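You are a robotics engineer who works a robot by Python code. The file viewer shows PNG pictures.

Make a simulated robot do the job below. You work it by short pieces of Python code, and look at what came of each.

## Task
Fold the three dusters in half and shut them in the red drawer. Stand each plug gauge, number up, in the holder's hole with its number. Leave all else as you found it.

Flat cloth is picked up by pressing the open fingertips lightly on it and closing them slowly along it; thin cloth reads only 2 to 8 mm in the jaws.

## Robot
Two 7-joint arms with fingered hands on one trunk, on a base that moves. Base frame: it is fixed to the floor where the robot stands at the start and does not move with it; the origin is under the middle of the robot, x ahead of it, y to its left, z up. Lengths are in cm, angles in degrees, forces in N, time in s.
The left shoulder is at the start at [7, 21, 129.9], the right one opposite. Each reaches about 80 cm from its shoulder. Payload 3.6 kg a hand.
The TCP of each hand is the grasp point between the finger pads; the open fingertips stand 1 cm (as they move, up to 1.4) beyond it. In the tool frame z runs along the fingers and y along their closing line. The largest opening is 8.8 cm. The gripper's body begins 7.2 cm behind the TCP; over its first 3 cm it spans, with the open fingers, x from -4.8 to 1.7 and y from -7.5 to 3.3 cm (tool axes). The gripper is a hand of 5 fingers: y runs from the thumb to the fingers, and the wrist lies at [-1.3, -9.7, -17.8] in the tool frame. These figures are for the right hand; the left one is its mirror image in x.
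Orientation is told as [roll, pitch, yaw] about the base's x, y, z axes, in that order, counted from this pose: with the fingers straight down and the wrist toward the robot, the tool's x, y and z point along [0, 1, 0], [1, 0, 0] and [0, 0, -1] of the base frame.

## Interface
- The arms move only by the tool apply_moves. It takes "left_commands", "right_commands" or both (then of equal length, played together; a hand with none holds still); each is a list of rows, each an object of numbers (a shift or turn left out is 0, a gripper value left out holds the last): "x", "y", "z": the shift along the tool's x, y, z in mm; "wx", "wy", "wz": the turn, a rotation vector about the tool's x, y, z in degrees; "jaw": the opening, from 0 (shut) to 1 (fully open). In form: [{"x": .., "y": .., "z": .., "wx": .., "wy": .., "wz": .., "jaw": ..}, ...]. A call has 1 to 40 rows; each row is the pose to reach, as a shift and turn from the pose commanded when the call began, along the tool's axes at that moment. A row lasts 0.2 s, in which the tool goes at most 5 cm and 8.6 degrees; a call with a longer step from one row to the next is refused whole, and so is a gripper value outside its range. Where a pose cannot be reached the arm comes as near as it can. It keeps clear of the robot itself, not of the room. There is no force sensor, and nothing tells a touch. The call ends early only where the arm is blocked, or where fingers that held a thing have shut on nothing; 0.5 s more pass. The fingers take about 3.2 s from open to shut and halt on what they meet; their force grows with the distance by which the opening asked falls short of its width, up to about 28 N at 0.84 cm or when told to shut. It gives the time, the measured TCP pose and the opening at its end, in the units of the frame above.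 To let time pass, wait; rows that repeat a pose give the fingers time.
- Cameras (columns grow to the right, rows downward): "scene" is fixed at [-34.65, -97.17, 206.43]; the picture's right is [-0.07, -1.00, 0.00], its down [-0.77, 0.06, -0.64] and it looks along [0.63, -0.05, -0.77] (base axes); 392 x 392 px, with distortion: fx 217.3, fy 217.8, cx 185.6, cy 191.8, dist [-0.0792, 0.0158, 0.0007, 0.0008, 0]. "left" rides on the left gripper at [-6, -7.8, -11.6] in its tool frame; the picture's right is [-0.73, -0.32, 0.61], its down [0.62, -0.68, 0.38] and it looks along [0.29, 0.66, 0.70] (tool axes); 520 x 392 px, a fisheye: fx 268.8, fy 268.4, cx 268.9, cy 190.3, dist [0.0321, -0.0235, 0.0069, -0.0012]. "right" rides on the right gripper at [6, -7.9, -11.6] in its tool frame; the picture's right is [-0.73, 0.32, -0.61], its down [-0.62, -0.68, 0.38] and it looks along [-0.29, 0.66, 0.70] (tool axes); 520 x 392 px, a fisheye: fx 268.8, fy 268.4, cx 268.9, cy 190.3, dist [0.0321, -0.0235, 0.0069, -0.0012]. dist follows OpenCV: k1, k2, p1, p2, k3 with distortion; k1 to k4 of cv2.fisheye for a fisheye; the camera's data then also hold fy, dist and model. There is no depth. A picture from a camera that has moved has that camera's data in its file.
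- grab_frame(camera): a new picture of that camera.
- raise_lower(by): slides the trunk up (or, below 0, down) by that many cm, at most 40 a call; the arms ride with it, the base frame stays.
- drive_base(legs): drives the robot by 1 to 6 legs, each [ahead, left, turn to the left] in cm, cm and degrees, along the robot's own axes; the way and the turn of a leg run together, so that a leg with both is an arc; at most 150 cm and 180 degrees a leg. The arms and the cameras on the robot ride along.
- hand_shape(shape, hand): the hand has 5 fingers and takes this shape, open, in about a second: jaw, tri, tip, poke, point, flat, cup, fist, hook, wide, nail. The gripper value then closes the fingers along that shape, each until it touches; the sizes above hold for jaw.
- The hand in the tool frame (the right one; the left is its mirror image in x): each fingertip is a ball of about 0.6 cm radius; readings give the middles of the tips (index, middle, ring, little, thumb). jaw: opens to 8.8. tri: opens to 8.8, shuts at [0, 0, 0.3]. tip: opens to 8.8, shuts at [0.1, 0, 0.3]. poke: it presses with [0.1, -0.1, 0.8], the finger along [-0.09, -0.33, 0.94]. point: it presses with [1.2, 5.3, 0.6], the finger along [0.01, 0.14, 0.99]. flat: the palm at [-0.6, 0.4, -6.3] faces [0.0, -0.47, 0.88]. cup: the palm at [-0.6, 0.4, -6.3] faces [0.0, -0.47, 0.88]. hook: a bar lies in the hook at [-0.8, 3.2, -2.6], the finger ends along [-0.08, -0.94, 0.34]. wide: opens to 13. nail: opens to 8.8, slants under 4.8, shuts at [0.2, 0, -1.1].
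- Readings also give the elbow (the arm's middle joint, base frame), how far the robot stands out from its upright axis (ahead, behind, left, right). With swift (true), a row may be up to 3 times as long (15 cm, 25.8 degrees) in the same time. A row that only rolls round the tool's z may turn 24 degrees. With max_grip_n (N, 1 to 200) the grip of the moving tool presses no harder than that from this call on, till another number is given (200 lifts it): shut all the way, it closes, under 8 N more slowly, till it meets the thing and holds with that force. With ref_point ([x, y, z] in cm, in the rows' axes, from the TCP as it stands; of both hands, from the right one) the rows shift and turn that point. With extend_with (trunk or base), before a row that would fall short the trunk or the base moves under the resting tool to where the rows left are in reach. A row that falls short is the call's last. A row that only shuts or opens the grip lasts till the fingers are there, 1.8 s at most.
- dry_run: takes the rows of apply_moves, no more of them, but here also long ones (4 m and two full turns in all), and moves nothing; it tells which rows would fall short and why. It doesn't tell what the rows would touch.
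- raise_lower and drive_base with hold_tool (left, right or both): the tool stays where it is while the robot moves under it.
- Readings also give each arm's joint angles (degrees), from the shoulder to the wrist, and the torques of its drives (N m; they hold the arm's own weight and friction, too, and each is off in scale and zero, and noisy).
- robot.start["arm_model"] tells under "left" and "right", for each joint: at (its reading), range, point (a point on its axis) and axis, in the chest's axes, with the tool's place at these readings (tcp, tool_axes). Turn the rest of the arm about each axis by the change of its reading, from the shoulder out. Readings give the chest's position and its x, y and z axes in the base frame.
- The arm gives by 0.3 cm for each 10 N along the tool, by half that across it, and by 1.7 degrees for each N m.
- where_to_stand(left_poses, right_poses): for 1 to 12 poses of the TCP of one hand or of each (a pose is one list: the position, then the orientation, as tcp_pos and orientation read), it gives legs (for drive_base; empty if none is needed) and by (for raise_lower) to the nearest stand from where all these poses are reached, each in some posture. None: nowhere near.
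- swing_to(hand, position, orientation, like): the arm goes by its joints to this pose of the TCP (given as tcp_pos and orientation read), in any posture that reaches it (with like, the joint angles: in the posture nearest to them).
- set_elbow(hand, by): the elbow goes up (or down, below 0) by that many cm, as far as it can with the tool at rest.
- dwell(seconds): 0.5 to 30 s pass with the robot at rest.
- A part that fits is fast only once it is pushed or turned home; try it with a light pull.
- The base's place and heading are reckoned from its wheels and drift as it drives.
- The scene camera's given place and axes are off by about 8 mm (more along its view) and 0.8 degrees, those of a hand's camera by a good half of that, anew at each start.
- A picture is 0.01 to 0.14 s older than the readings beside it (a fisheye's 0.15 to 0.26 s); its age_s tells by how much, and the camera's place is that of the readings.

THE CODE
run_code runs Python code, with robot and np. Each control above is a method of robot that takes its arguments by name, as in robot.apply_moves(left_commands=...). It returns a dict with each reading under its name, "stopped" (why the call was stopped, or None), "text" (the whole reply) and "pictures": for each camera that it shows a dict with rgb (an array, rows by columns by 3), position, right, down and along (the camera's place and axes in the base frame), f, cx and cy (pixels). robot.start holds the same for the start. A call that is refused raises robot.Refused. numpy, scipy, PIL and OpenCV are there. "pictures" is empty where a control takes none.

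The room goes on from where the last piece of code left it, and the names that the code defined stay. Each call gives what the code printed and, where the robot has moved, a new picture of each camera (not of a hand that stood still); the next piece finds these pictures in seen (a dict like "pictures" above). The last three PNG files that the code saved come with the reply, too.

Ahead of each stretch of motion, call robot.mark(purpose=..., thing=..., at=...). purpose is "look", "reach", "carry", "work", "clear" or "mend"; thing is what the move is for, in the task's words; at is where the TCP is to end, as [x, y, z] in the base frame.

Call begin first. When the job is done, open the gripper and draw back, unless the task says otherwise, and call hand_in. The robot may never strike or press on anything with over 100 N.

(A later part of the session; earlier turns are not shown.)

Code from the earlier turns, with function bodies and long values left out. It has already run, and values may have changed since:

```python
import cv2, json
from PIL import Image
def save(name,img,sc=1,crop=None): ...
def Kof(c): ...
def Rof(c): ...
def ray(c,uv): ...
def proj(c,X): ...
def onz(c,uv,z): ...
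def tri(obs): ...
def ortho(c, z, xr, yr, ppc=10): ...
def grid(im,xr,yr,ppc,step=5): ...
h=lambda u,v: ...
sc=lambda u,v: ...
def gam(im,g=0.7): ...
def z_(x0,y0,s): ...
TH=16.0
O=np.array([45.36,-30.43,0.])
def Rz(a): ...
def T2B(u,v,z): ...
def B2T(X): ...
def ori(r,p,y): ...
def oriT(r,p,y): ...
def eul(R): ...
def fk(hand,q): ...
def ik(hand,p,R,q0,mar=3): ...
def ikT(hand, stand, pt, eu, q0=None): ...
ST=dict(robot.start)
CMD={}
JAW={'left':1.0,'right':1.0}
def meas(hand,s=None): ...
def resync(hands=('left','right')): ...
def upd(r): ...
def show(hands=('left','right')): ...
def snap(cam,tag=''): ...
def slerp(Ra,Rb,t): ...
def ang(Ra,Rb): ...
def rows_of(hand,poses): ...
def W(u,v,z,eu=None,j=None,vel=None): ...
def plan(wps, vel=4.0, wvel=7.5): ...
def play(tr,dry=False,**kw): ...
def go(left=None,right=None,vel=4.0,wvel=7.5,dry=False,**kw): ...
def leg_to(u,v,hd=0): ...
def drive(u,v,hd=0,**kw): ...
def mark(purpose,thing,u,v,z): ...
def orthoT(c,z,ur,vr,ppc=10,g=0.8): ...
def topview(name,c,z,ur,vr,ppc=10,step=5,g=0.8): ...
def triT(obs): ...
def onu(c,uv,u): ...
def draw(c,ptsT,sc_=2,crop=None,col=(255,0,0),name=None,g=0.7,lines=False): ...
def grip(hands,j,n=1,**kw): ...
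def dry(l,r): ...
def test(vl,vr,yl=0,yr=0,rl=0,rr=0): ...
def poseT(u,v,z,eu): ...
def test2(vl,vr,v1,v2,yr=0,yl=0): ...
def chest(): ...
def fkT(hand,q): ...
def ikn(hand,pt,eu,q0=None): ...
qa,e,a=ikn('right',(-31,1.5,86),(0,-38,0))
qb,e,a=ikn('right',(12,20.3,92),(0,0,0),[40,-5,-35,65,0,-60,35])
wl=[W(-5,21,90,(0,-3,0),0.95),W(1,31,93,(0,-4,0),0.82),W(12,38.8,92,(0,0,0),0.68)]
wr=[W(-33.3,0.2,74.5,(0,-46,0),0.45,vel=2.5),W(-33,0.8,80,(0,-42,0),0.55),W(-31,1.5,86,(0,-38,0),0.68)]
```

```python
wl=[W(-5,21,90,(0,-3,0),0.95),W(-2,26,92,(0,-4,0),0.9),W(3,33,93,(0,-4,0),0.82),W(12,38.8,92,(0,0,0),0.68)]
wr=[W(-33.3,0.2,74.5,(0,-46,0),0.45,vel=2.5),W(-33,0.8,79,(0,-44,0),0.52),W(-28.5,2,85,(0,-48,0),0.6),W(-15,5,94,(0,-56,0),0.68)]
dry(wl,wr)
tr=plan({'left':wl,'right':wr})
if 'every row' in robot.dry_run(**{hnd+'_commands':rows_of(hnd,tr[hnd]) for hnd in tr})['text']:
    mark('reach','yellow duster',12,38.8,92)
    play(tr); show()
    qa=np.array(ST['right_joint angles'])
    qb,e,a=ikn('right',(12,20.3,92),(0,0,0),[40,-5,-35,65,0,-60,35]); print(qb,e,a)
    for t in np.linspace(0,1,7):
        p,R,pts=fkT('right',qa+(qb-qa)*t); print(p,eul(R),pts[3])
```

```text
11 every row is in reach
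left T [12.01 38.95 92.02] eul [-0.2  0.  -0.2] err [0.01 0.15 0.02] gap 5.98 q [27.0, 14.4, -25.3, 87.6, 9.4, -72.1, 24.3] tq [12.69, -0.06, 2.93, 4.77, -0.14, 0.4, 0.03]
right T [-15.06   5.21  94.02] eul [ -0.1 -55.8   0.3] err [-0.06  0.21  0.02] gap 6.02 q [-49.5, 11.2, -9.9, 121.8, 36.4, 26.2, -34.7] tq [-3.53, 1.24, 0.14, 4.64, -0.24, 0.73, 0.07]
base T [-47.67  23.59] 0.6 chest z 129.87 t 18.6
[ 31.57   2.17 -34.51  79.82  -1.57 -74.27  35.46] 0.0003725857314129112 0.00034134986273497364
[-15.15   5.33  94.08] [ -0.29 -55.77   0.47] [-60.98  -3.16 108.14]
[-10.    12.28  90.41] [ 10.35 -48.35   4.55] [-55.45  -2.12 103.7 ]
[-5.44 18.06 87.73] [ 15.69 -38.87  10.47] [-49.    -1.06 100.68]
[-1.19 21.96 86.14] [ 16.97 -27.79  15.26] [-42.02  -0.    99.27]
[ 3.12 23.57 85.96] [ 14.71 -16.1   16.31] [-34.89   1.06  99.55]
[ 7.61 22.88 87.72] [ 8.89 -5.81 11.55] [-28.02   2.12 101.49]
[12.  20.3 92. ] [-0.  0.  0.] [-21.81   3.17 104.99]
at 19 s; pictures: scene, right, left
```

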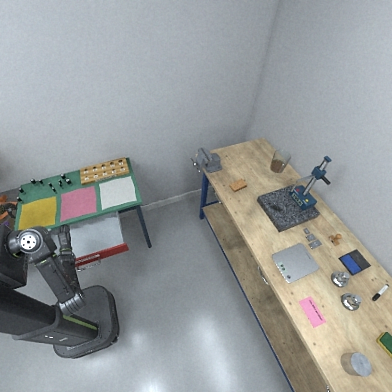

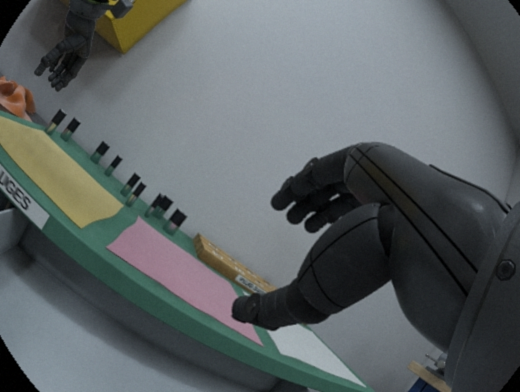

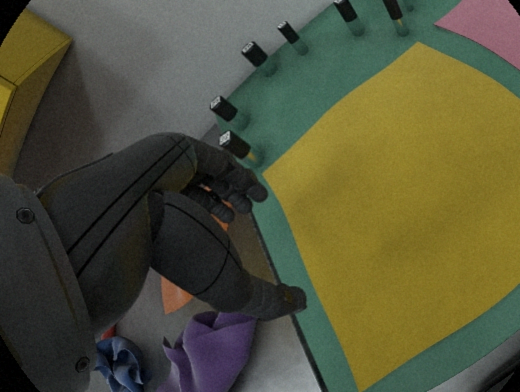

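```python
R5=snap('right','over drawer'); L5=snap('left','yellow hover')
def swing(hand,pt,eu,like=None):
    kw=dict(hand=hand,position=[float(x) for x in T2B(*pt)],orientation=[float(x) for x in eul(oriT(*eu))])
    if like is not None: kw['like']=[float(x) for x in like]
    r=upd(robot.swing_to(**kw)); CMD[hand]=(T2B(*pt),oriT(*eu)); return r
mark('reach','yellow duster',12,20.3,92)
try:
    r=swing('right',(12,20.3,92),(0,0,0),qb)
except robot.Refused as e: print('refused',e)
show()
```

```text
left T [12.   38.98 92.03] eul [-0.2  0.  -0.2] err [-0.    0.18  0.03] gap 5.98 q [26.6, 14.5, -25.3, 88.2, 9.3, -72.3, 24.5] tq [12.72, 0.5, 3.06, 4.36, -0.07, 0.5, -0.03]
right T [12.   20.39 91.99] eul [ 0.3  0.1 -0.1] err [-0.    0.09 -0.01] gap 6.02 q [30.7, 1.4, -33.4, 80.5, -2.5, -74.6, 34.8] tq [12.09, -2.95, 1.75, 4.49, -0.31, 0.39, 0.06]
base T [-47.67  23.59] 0.6 chest z 129.94 t 21.2
at 21 s; pictures: scene, right
```

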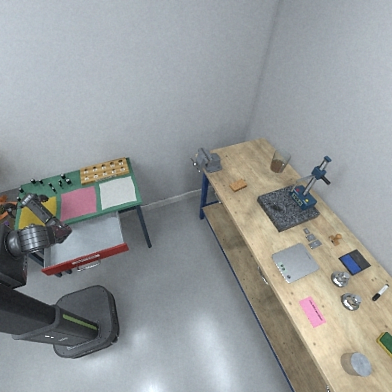

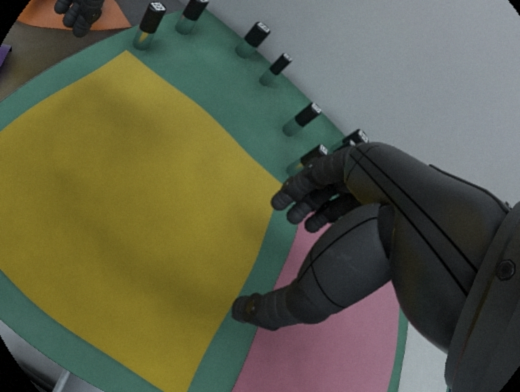

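```python
R6=snap('right','yellow hover'); L6=snap('left','yellow hover')
a=topview(None,L6,81.6,(-2,52),(10,50),13); b=topview(None,R6,81.6,(-2,52),(10,50),13)
Image.fromarray(np.hstack([a,b])).save('a.png')
save('b.png',gam(L6['rgb']),4,(190,0,450,200)); save('c.png',gam(R6['rgb']),4,(110,0,380,200))
```

```text
at 21 s; pictures: a.png, b.png, c.png
```

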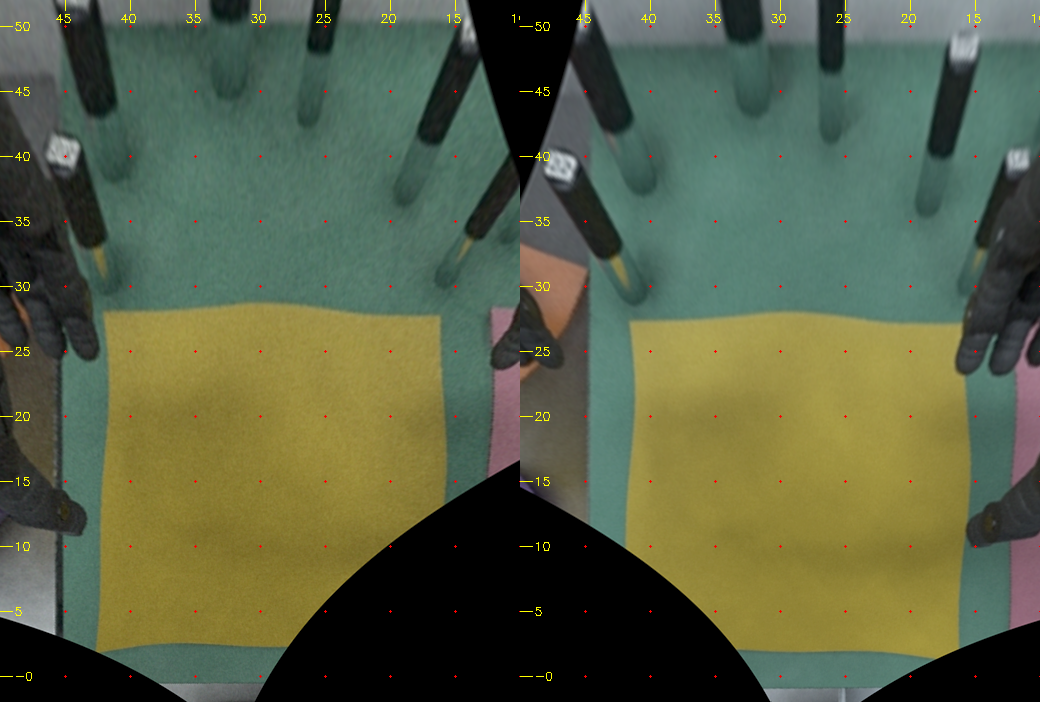

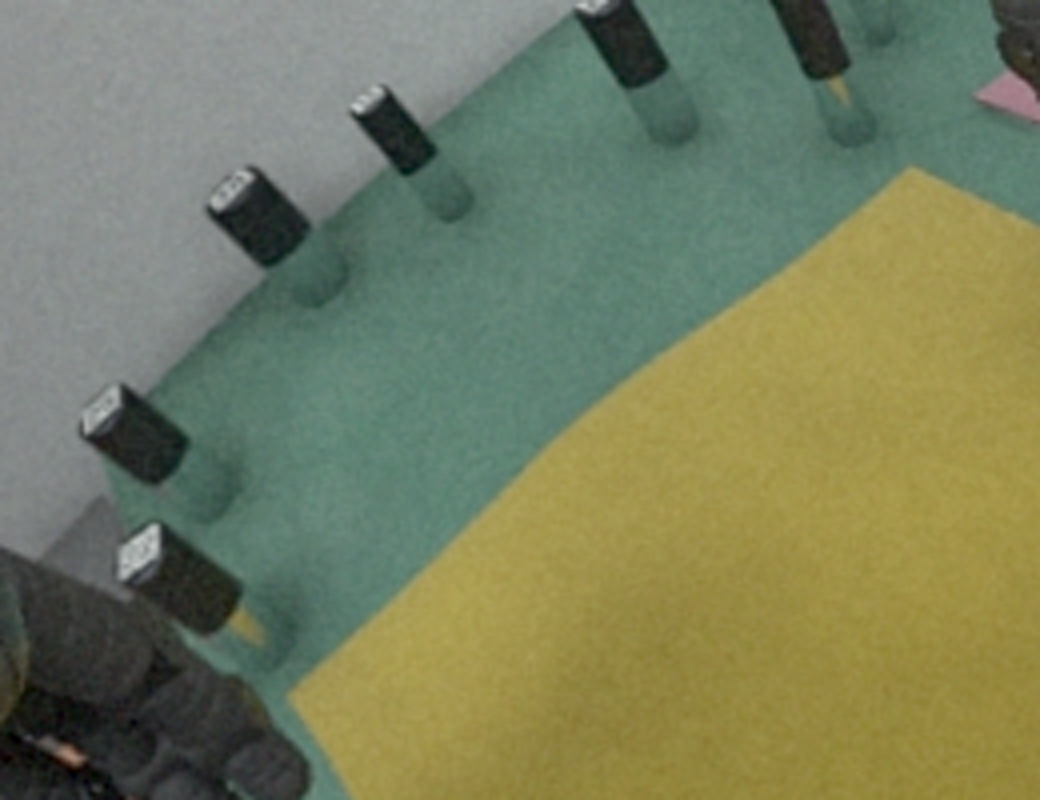

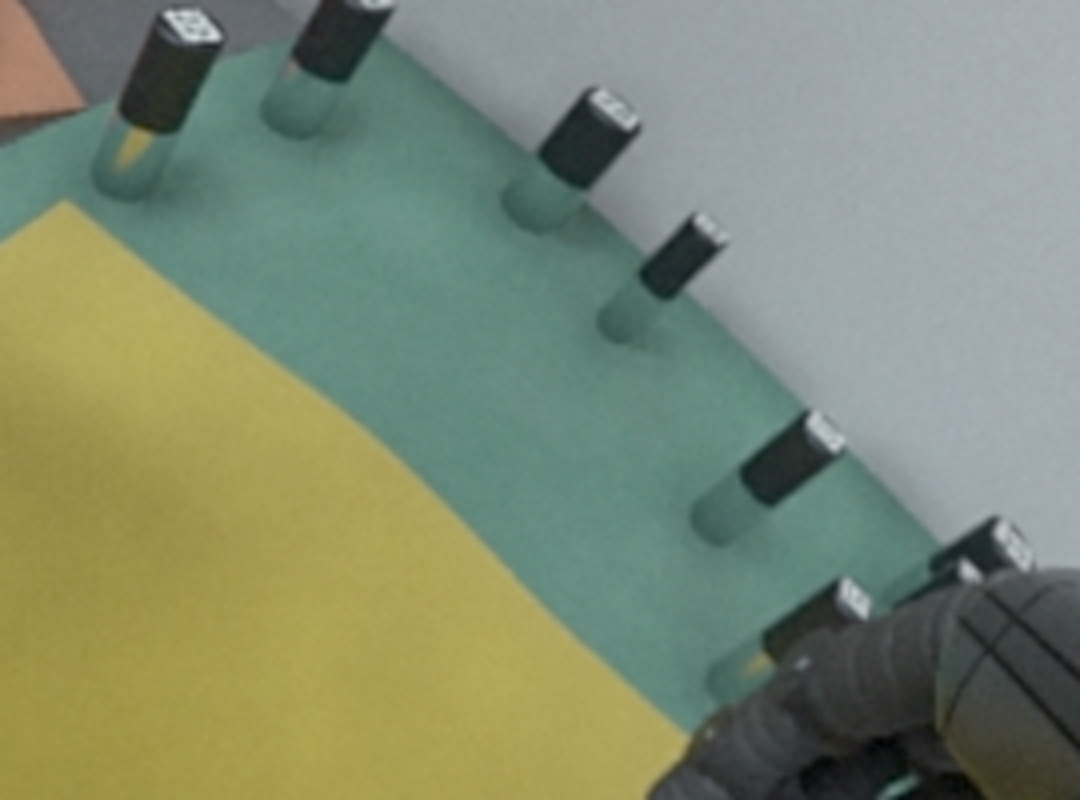

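```python
print(ST['left_fingertips'],ST['right_fingertips'])
vl,vr=38.1,19.3
dry([W(14.9,vl,86),W(14.9,vl,82.3),W(14.9,vl,90),W(12,vl,97)],[W(14.9,vr,86),W(14.9,vr,82.3),W(14.9,vr,90),W(12,vr,97)])
dry([W(14.9,vl,86),W(14.9,vl,82.3),W(14.9,vl,90),W(12,vl,97,(0,-8,0)),W(-4,vl,97,(0,-8,0)),W(-10,vl-10,92,(0,-5,0)),W(-22,vl-16,85,(0,0,0)),W(-9,vl-16,73,(0,0,0))],[W(14.9,vr,86),W(14.9,vr,82.3),W(14.9,vr,90),W(12,vr,97,(0,-8,0)),W(-4,vr,97,(0,-8,0)),W(-10,vr-10,92,(0,-5,0)),W(-22,vr-16,85,(0,0,0)),W(-9,vr-16,73,(0,0,0))])
```

```text
[[-0.42, 3.65, 0.4], [0.9, 3.6, 0.27], [2.3, 3.69, -0.06], [3.52, 3.8, -1.13], [-0.04, -3.72, 0.19]] [[0.48, 3.57, 0.33], [-1.01, 3.53, 0.35], [-2.25, 3.62, 0.01], [-3.47, 3.66, -1.1], [0.0, -3.6, 0.42]]
8 every row is in reach
23 every row is in reach
at 21 s; pictures: scene
```

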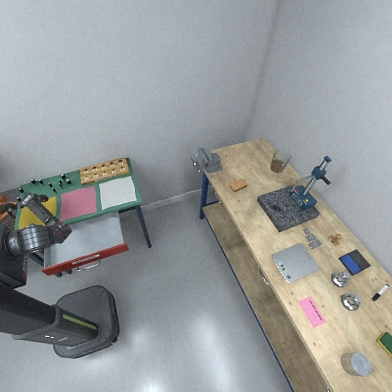

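```python
mark('reach','yellow duster',14.9,vl,82.5)
go([W(14.9,vl,85,vel=3.5),W(14.9,vl,83.3,vel=1.5),W(14.9,vl,82.55,vel=0.5)],[W(14.9,vr,85,vel=3.5),W(14.9,vr,83.3,vel=1.5),W(14.9,vr,82.55,vel=0.5)])
show(); print(ST['left_fingertips'],ST['right_fingertips'])
R7=snap('right','yellow touch'); L7=snap('left','yellow touch')
```

```text
left T [14.87 38.24 83.04] eul [-0.2 -0.5 -0.1] err [-0.03  0.14  0.49] gap 5.95 q [31.5, 10.9, -31.6, 62.5, 8.3, -51.6, 27.1] tq [8.34, -0.75, 1.34, 1.41, 0.32, -0.51, -0.02]
right T [14.92 19.36 83.02] eul [ 0.1 -0.2 -0.1] err [0.02 0.06 0.47] gap 5.98 q [35.9, -0.1, -38.0, 53.9, -1.5, -53.1, 39.4] tq [7.05, -0.97, 0.28, 1.17, 0.29, -0.21, -0.02]
base T [-47.67  23.59] 0.6 chest z 129.98 t 22.9
[[-0.54, 3.49, 0.44], [0.9, 3.6, 0.27], [2.27, 3.59, 0.01], [3.52, 3.8, -1.13], [-0.04, -3.72, 0.19]] [[0.48, 3.57, 0.33], [-1.01, 3.53, 0.35], [-2.25, 3.62, 0.01], [-3.47, 3.66, -1.1], [0.0, -3.6, 0.42]]
at 23 s; pictures: scene, right, left
```

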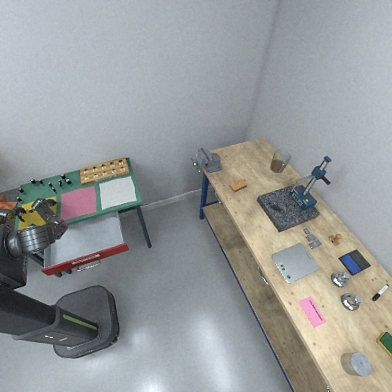

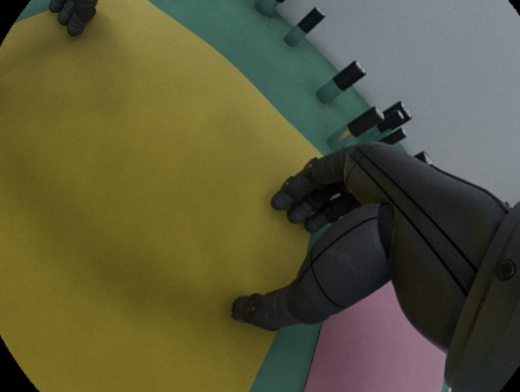

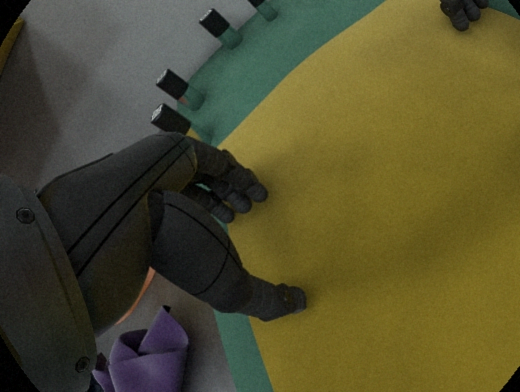

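```python
def close_on_cloth(zc,n=13):
    tr={}
    for hnd in ('left','right'):
        p,R=CMD[hnd]; p=p.copy(); p[2]=zc; j0=JAW[hnd]
        tr[hnd]=[(p,R,j0*(1-(k+1)/n)) for k in range(n)]+[(p,R,0.0)]
    return play(tr)
mark('work','yellow duster',14.9,vl,82.7)
close_on_cloth(82.7)
show(); print(ST['left_fingertips'],ST['right_fingertips'])
R8=snap('right','yellow pinch'); L8=snap('left','yellow pinch')
Image.fromarray(np.hstack([gam(L8['rgb']),gam(R8['rgb'])])).save('a.png')
```

```text
STOPPED: stopped in row 13 (right hand): the held thing left the tool; the commanded pose is now the measured one
clock: 32.6
left_tcp_pos: [49.19, 10.41, 83.02]
left_orientation: [-0.2, 0.0, 15.9]
left_finger_gap: 0.0
left_shape: jaw
left_fingertips: [[-0.54, 0.11, 0.32], [0.9, 0.43, 0.21], [2.25, -0.17, 0.09], [3.55, 0.0, -1.05], [0.14, 0.57, 0.08]]
left_joint angles: [31.5, 11.0, -31.5, 63.0, 8.6, -52.4, 27.0]
left_joint torques: [11.55, 0.93, 2.7, 3.58, -0.13, 0.11, -0.06]
left_elbow: [10.3, 10.4, 105.3]
right_tcp_pos: [54.55, -7.76, 83.01]
right_orientation: [0.2, -0.5, 16.0]
right_finger_gap: 0.0
right_shape: jaw
right_fingertips: [[0.48, 0.01, 0.2], [-0.91, -0.49, -0.13], [-2.34, -0.13, -0.11], [-3.45, -0.01, -1.0], [-0.15, 1.83, -0.51]]
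right_joint angles: [35.5, 0.3, -37.9, 54.9, -1.6, -53.2, 39.4]
right_joint torques: [12.05, -1.74, 2.03, 4.71, -0.15, 0.34, -0.01]
right_elbow: [24.7, -32.0, 106.3]
left joints allow a turn about the tool's z of: [60.0, -60.0]
right joints allow a turn about the tool's z of: [40.0, -60.0]
trunk travel left (down, up): [-83.5, 10.5]
robot x, y, heading: [-6.98, -20.89, 16.6]
stands out: [66.0, 27.0, 33.0, 28.0]
chest position: [-6.06, -20.92, 129.92]
chest axes: [[0.9586, 0.2849, -0.0027], [-0.2849, 0.9586, -0.0001], [0.0026, 0.0008, 1.0]]
stopped in row 13 (right hand): the held thing left the tool; the commanded pose is now the measured one
Traceback (most recent call last):
  File "code23", line 8, in <module>
    close_on_cloth(82.7)
    ~~~~~~~~~~~~~~^^^^^^
  File "code23", line 6, in close_on_cloth
    return play(tr)
  File "code7", line 79, in play
    print(r['text']); resync(list(tr)); raise RuntimeError('stopped')
                                        ^^^^^^^^^^^^^^^^^^^^^^^^^^^^^
RuntimeError: stopped
at 33 s; pictures: scene, right, left
```

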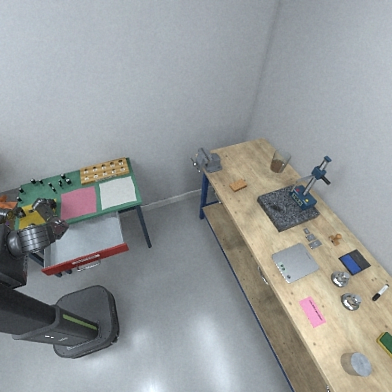

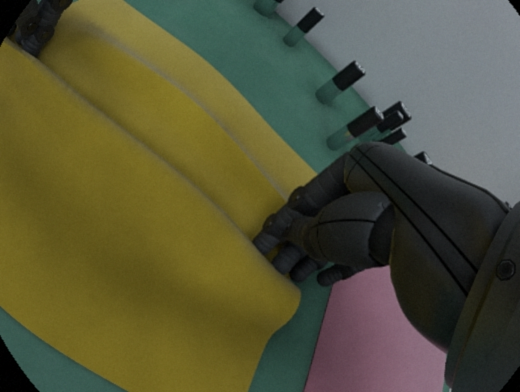

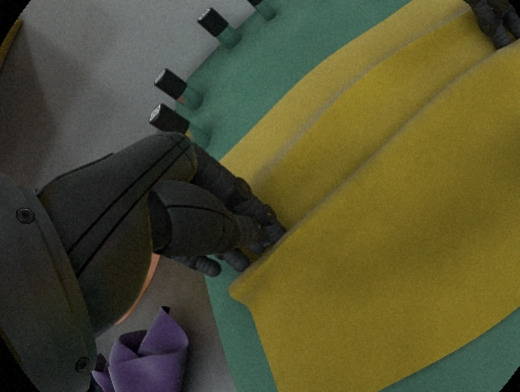

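```python
JAW['left']=JAW['right']=0.0
R8=snap('right','yellow pinch'); L8=snap('left','yellow pinch')
save('a.png',gam(R8['rgb'],0.55),5,(200,130,400,340)); save('b.png',gam(L8['rgb'],0.55),5,(130,130,330,340))
a=topview(None,L8,82,(-2,36),(10,50),13); b=topview(None,R8,82,(-2,36),(10,50),13)
Image.fromarray(np.hstack([a,b])).save('c.png')
```

```text
at 35 s; pictures: a.png, b.png, c.png
```

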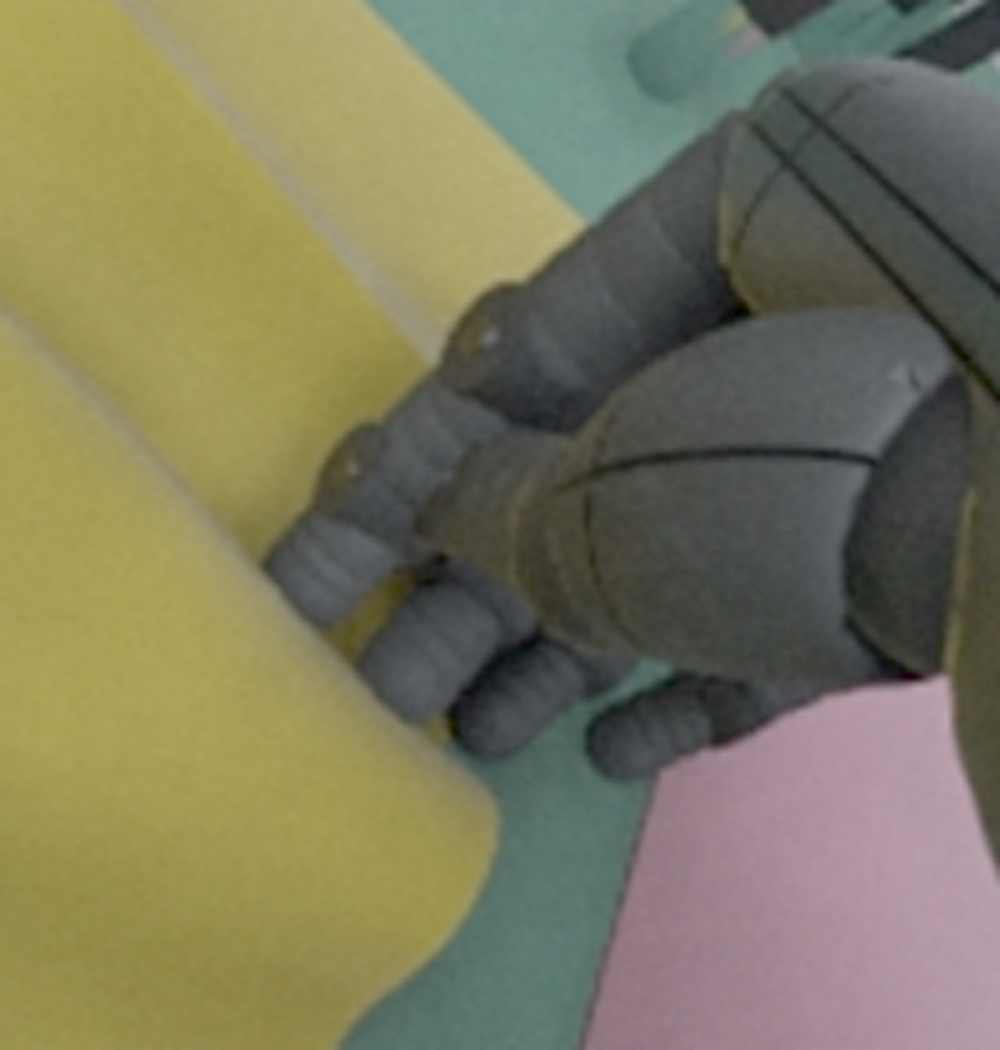

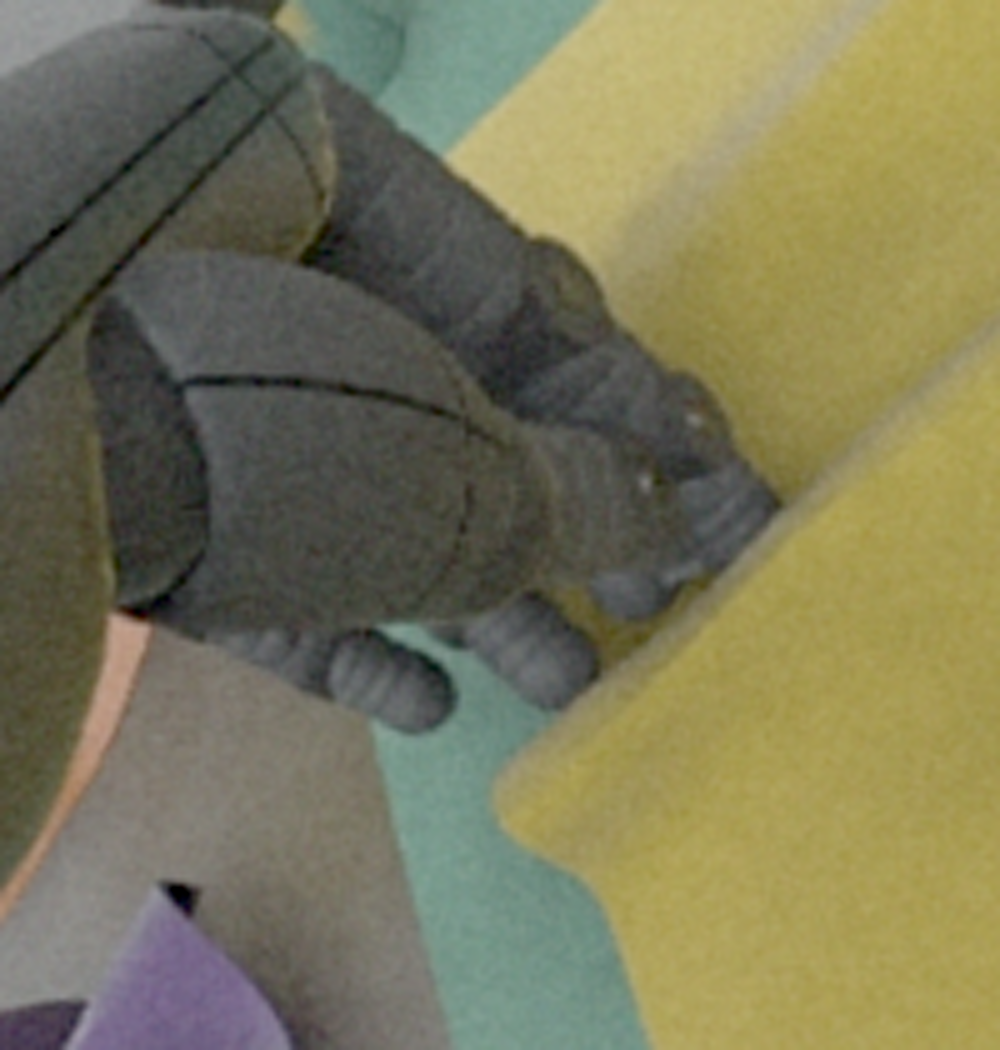

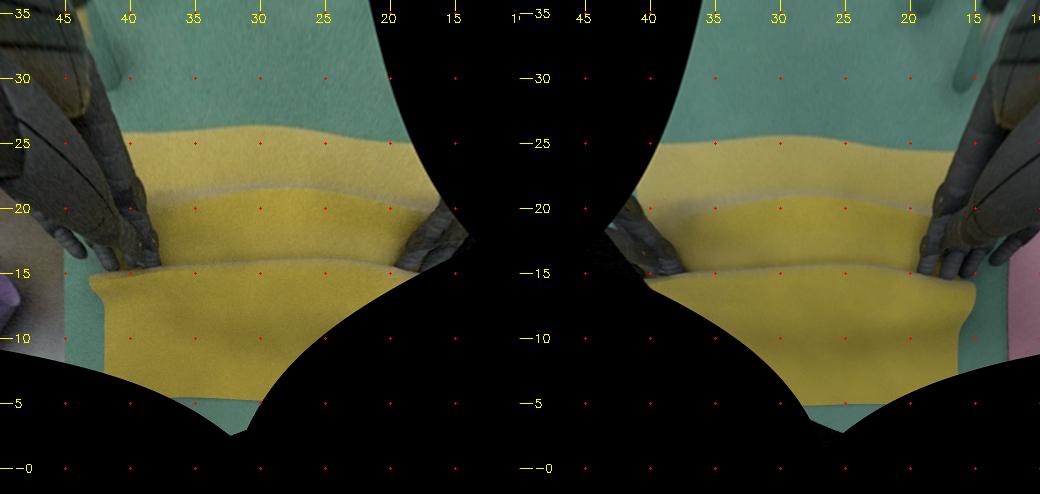

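```python
mark('mend','yellow duster',14.9,vl,87)
go([W(15.2,vl,85.5,(0,0,0),vel=1.5),W(15.2,vl,87,(0,0,0),vel=1.5)],[W(15.2,vr,85.5,(0,0,0),vel=1.5),W(15.2,vr,87,(0,0,0),vel=1.5)])
R9=snap('right','yellow lifted'); L9=snap('left','yellow lifted')
show(); print(ST['left_fingertips'],ST['right_fingertips'])
Image.fromarray(np.hstack([gam(L9['rgb']),gam(R9['rgb'])])).save('a.png')
```

```text
left T [15.14 38.12 86.94] eul [-0.2  0.  -0.1] err [-0.06  0.02 -0.06] gap 0.0 q [32.0, 12.3, -30.6, 70.6, 9.7, -59.8, 26.6] tq [14.3, 0.37, 3.03, 4.79, -0.02, 0.39, -0.04]
right T [15.25 19.36 87.  ] eul [-0.1  0.1 -0.1] err [ 0.05  0.06 -0.  ] gap 0.0 q [36.0, 1.5, -36.9, 63.1, 0.2, -61.6, 37.3] tq [13.15, -2.28, 2.05, 5.02, -0.21, 0.4, 0.01]
base T [-47.67  23.59] 0.6 chest z 129.95 t 35.9
[[-0.74, 0.08, 0.34], [1.05, 0.4, 0.39], [2.29, 0.11, 0.13], [3.62, 0.29, -1.07], [0.13, 0.26, 0.01]] [[0.69, 0.39, 0.38], [-0.96, -0.56, -0.04], [-2.36, 0.26, 0.02], [-3.52, 0.46, -0.93], [0.0, 1.23, -0.49]]
at 36 s; pictures: scene, right, left, a.png
```

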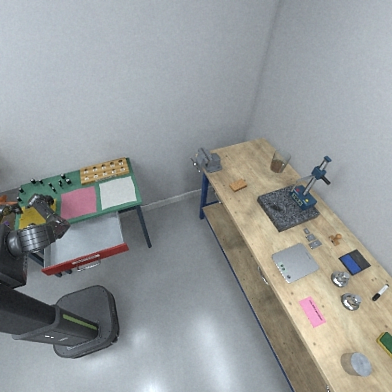

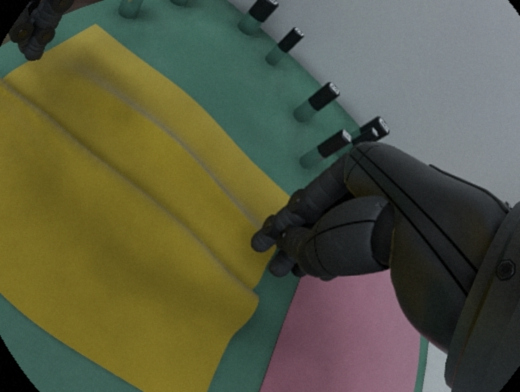

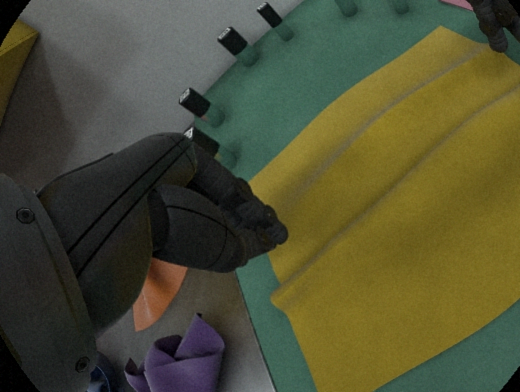

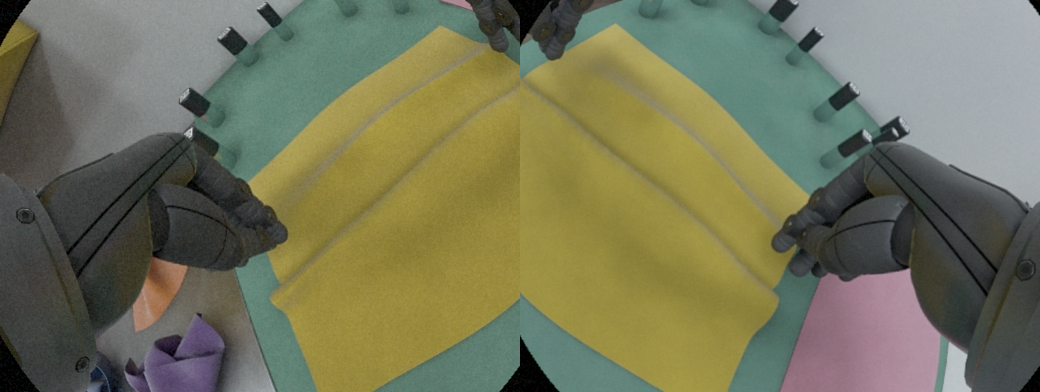

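```python
def sideview(c,v,ur,zr,ppc=25,g=0.6):
    us=ur[0]+np.arange(int((ur[1]-ur[0])*ppc))/ppc; zs=zr[1]-np.arange(int((zr[1]-zr[0])*ppc))/ppc
    U,Z=np.meshgrid(us,zs)
    X=np.stack([U.ravel(),np.full(U.size,v),Z.ravel()],1)@Rz(TH).T+O
    uv=proj(c,X).astype(np.float32)
    im=gam(cv2.remap(c['rgb'],uv[:,0].reshape(U.shape),uv[:,1].reshape(U.shape),cv2.INTER_CUBIC),g)
    for u in range(int(np.ceil(ur[0])),int(ur[1])+1):
        for z in range(int(np.ceil(zr[0])),int(zr[1])+1):
            cv2.circle(im,(int((u-ur[0])*ppc),int((zr[1]-z)*ppc)),1,(255,0,0),-1)
        if u%2==0: cv2.putText(im,str(u),(int((u-ur[0])*ppc)-8,12),0,0.4,(0,0,255),1)
    for z in range(int(np.ceil(zr[0])),int(zr[1])+1,2): cv2.putText(im,str(z),(0,int((zr[1]-z)*ppc)+4),0,0.4,(0,0,255),1)
    return im
Image.fromarray(np.vstack([sideview(L9,41.9,(0,30),(79,87),33),sideview(R9,15.9,(0,30),(79,87),33),sideview(L9,16.1,(0,30),(79,87),33),sideview(R9,41.5,(0,30),(79,87),33)])).save('a.png')
a=topview(None,L9,81.9,(-2,36),(10,50),13); b=topview(None,R9,81.9,(-2,36),(10,50),13)
Image.fromarray(np.hstack([a,b])).save('c.png')
```

```text
at 36 s; pictures: a.png, c.png
```

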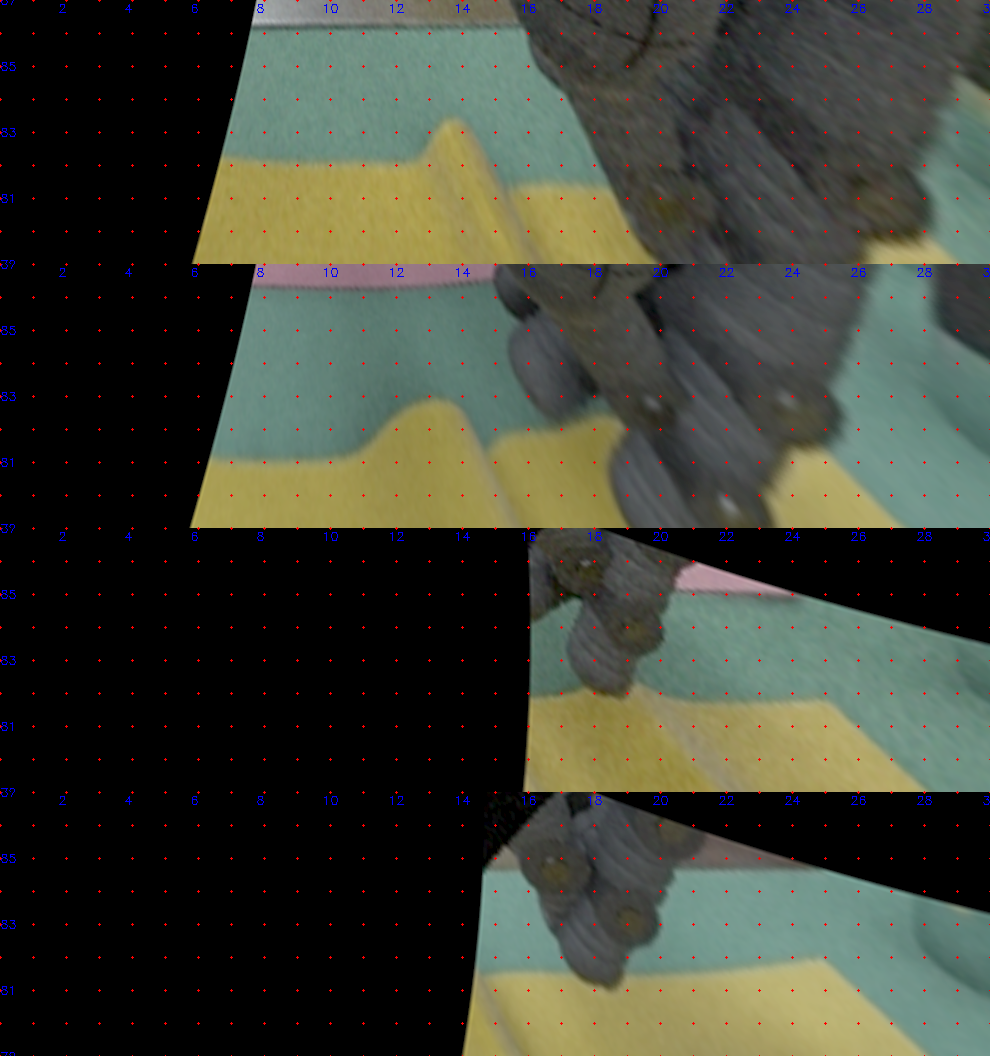

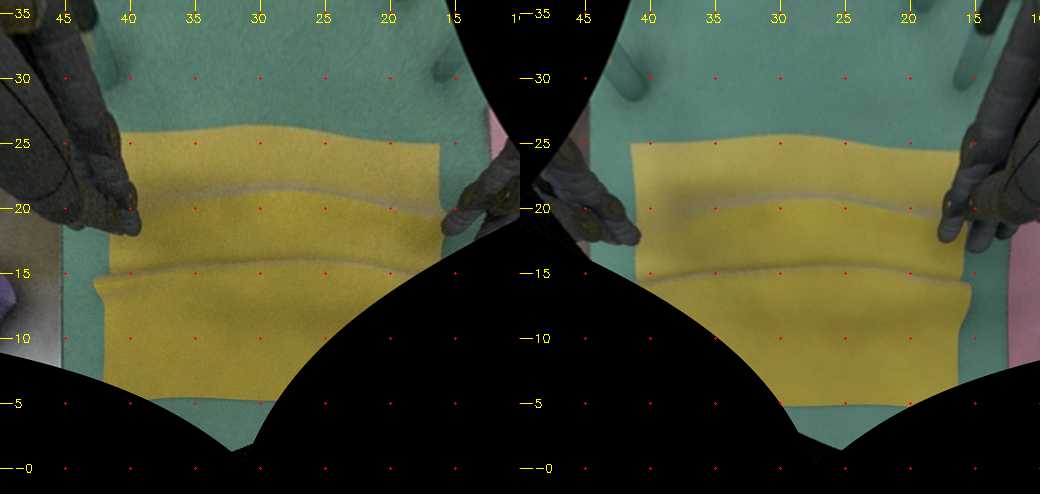

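```python
mark('mend','yellow duster',13.9,vl,82.8)
go([W(14.4,vl,86,j=0.41),W(13.9,vl,83.5,vel=1.6),W(13.9,vl,82.8,vel=0.5)],[W(14.0,vr,86,j=0.41),W(13.3,vr,83.5,vel=1.6),W(13.3,vr,82.8,vel=0.5)])
show(); print(ST['left_fingertips'],ST['right_fingertips'])
Ra=snap('right'); La=snap('left')
Image.fromarray(np.hstack([gam(La['rgb']),gam(Ra['rgb'])])).save('a.png')
```

```text
left T [13.95 38.16 83.09] eul [-0.1 -0.3 -0.1] err [0.05 0.06 0.29] gap 3.52 q [29.5, 11.5, -31.1, 66.1, 7.5, -53.4, 27.6] tq [8.75, -0.95, 1.54, 2.45, 0.23, 0.04, 0.0]
right T [13.31 19.32 83.06] eul [ 0.  -0.2 -0.1] err [0.01 0.02 0.26] gap 3.62 q [32.2, 1.4, -37.7, 60.8, -2.8, -56.2, 39.7] tq [9.2, -2.47, 1.14, 2.7, 0.18, 0.06, -0.03]
base T [-47.67  23.59] 0.6 chest z 129.96 t 38.8
[[-0.48, 2.48, 0.32], [0.88, 2.39, 0.26], [2.26, 2.5, 0.09], [3.6, 2.58, -0.99], [0.04, -2.45, 0.29]] [[0.47, 2.39, 0.27], [-0.93, 2.39, 0.26], [-2.33, 2.39, 0.0], [-3.53, 2.55, -0.99], [-0.05, -2.42, 0.17]]
at 39 s; pictures: scene, right, left, a.png
```

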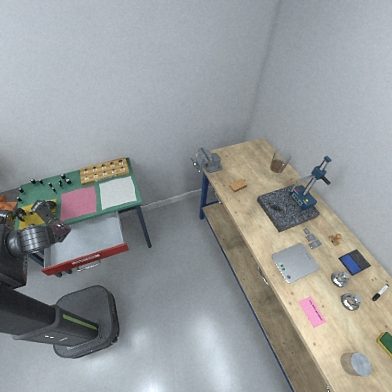

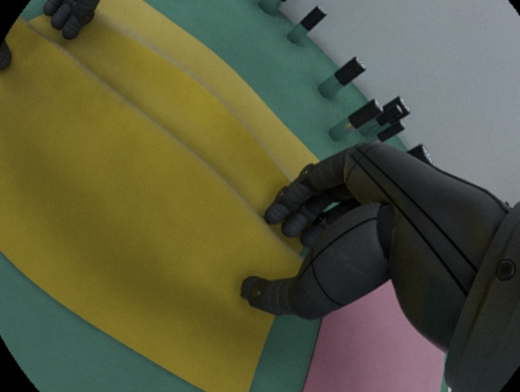

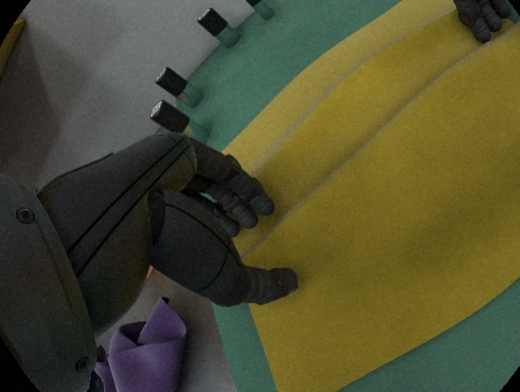

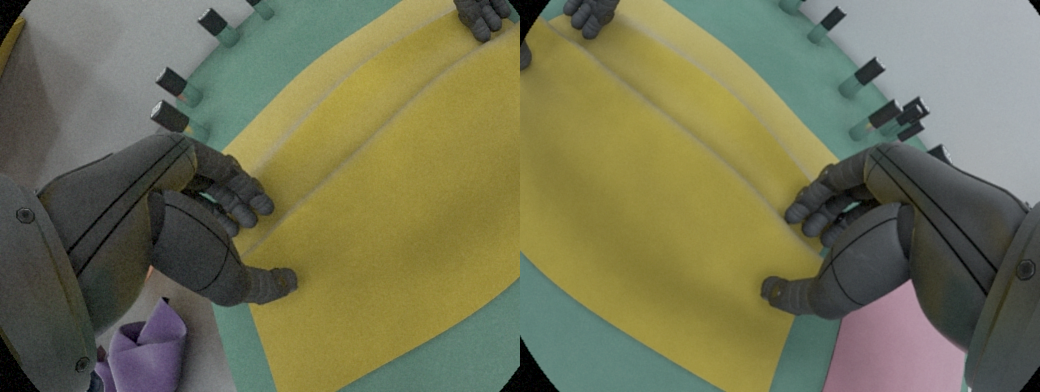

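```python
def jawpath(z0,z1,j1,n,hands=('left','right'),hold=1):
    tr={}
    for hnd in hands:
        p,R=CMD[hnd]; j0=JAW[hnd]; rows=[]
        for k in range(n):
            t=(k+1)/n; q=p.copy(); q[2]=z0+(z1-z0)*t; rows.append((q,R,j0+(j1-j0)*t))
        tr[hnd]=rows+[rows[-1]]*hold
    return play(tr)
jawpath(82.8,82.65,1.0,3,hold=0)
show(); print(ST['left_fingertips'],ST['right_fingertips'])
Ra=snap('right'); La=snap('left')
a=topview(None,La,81.9,(-2,36),(10,50),13); b=topview(None,Ra,81.9,(-2,36),(10,50),13)
Image.fromarray(np.hstack([a,b])).save('c.png')
```

```text
left T [14.14 38.12 82.97] eul [-0.1 -1.  -0.2] err [0.24 0.02 0.32] gap 7.55 q [29.2, 11.5, -31.1, 66.2, 6.9, -52.5, 27.9] tq [7.21, 0.03, 1.44, 1.45, 0.41, -1.19, -0.04]
right T [13.52 19.35 82.97] eul [-0.1 -0.7  0. ] err [0.22 0.05 0.32] gap 7.94 q [32.2, 1.3, -37.8, 60.6, -3.2, -55.7, 39.9] tq [7.31, -1.8, 0.73, 2.2, 0.5, -0.63, 0.02]
base T [-47.67  23.59] 0.6 chest z 129.95 t 46.2
[[-0.51, 4.98, 0.24], [0.9, 4.9, 0.28], [2.32, 5.07, -0.03], [3.64, 4.82, -1.61], [0.01, -4.69, 0.16]] [[0.52, 4.89, 0.17], [-0.76, 5.02, 0.32], [-2.37, 4.98, 0.05], [-3.54, 4.8, -1.61], [-0.04, -5.0, 0.09]]
at 46 s; pictures: scene, right, left, c.png
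```

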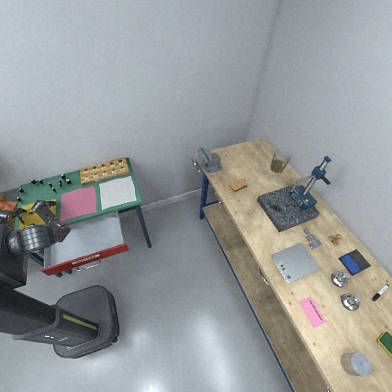

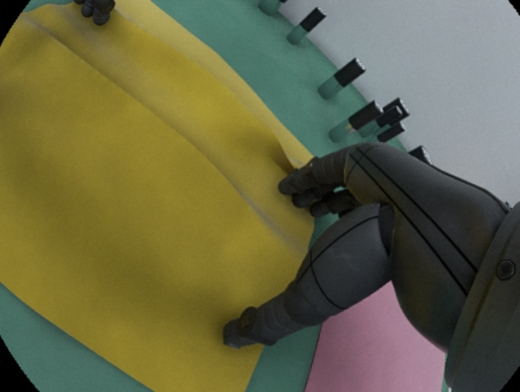

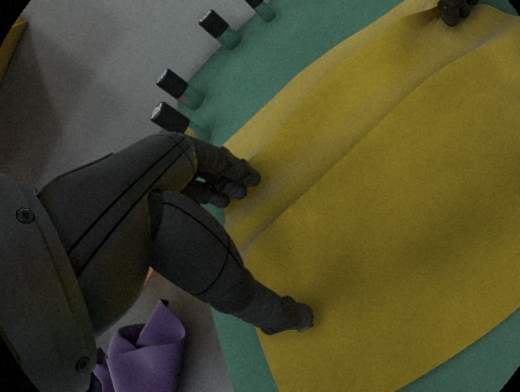

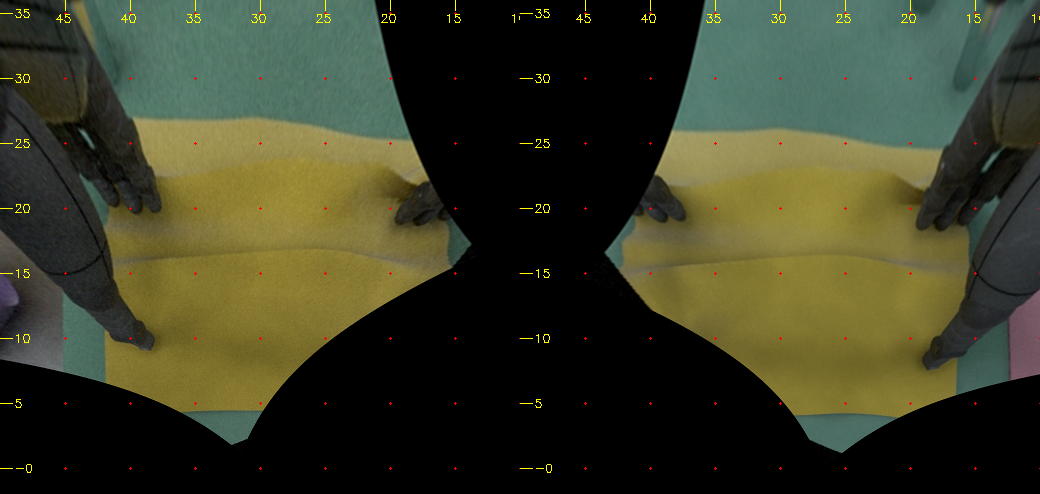

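```python
def enh(c,crop,s):
    x0,y0,x1,y1=crop; im=c['rgb'][y0:y1,x0:x1].astype(np.float32)
    im=cv2.GaussianBlur(im,(0,0),0.8); lo,hi=np.percentile(im[...,0],[25,99.5])
    g=np.clip((im[...,0]-lo*0.8)/(hi-lo*0.8),0,1)
    out=im/np.maximum(im[...,:1],1)*g[...,None]*255
    return cv2.resize(np.clip(out,0,255).astype(np.uint8),None,fx=s,fy=s,interpolation=cv2.INTER_CUBIC)
Image.fromarray(enh(La,(190,0,520,330),3)).save('a.png'); Image.fromarray(enh(Ra,(0,0,330,330),3)).save('b.png')
```

```text
at 46 s; pictures: a.png, b.png
```

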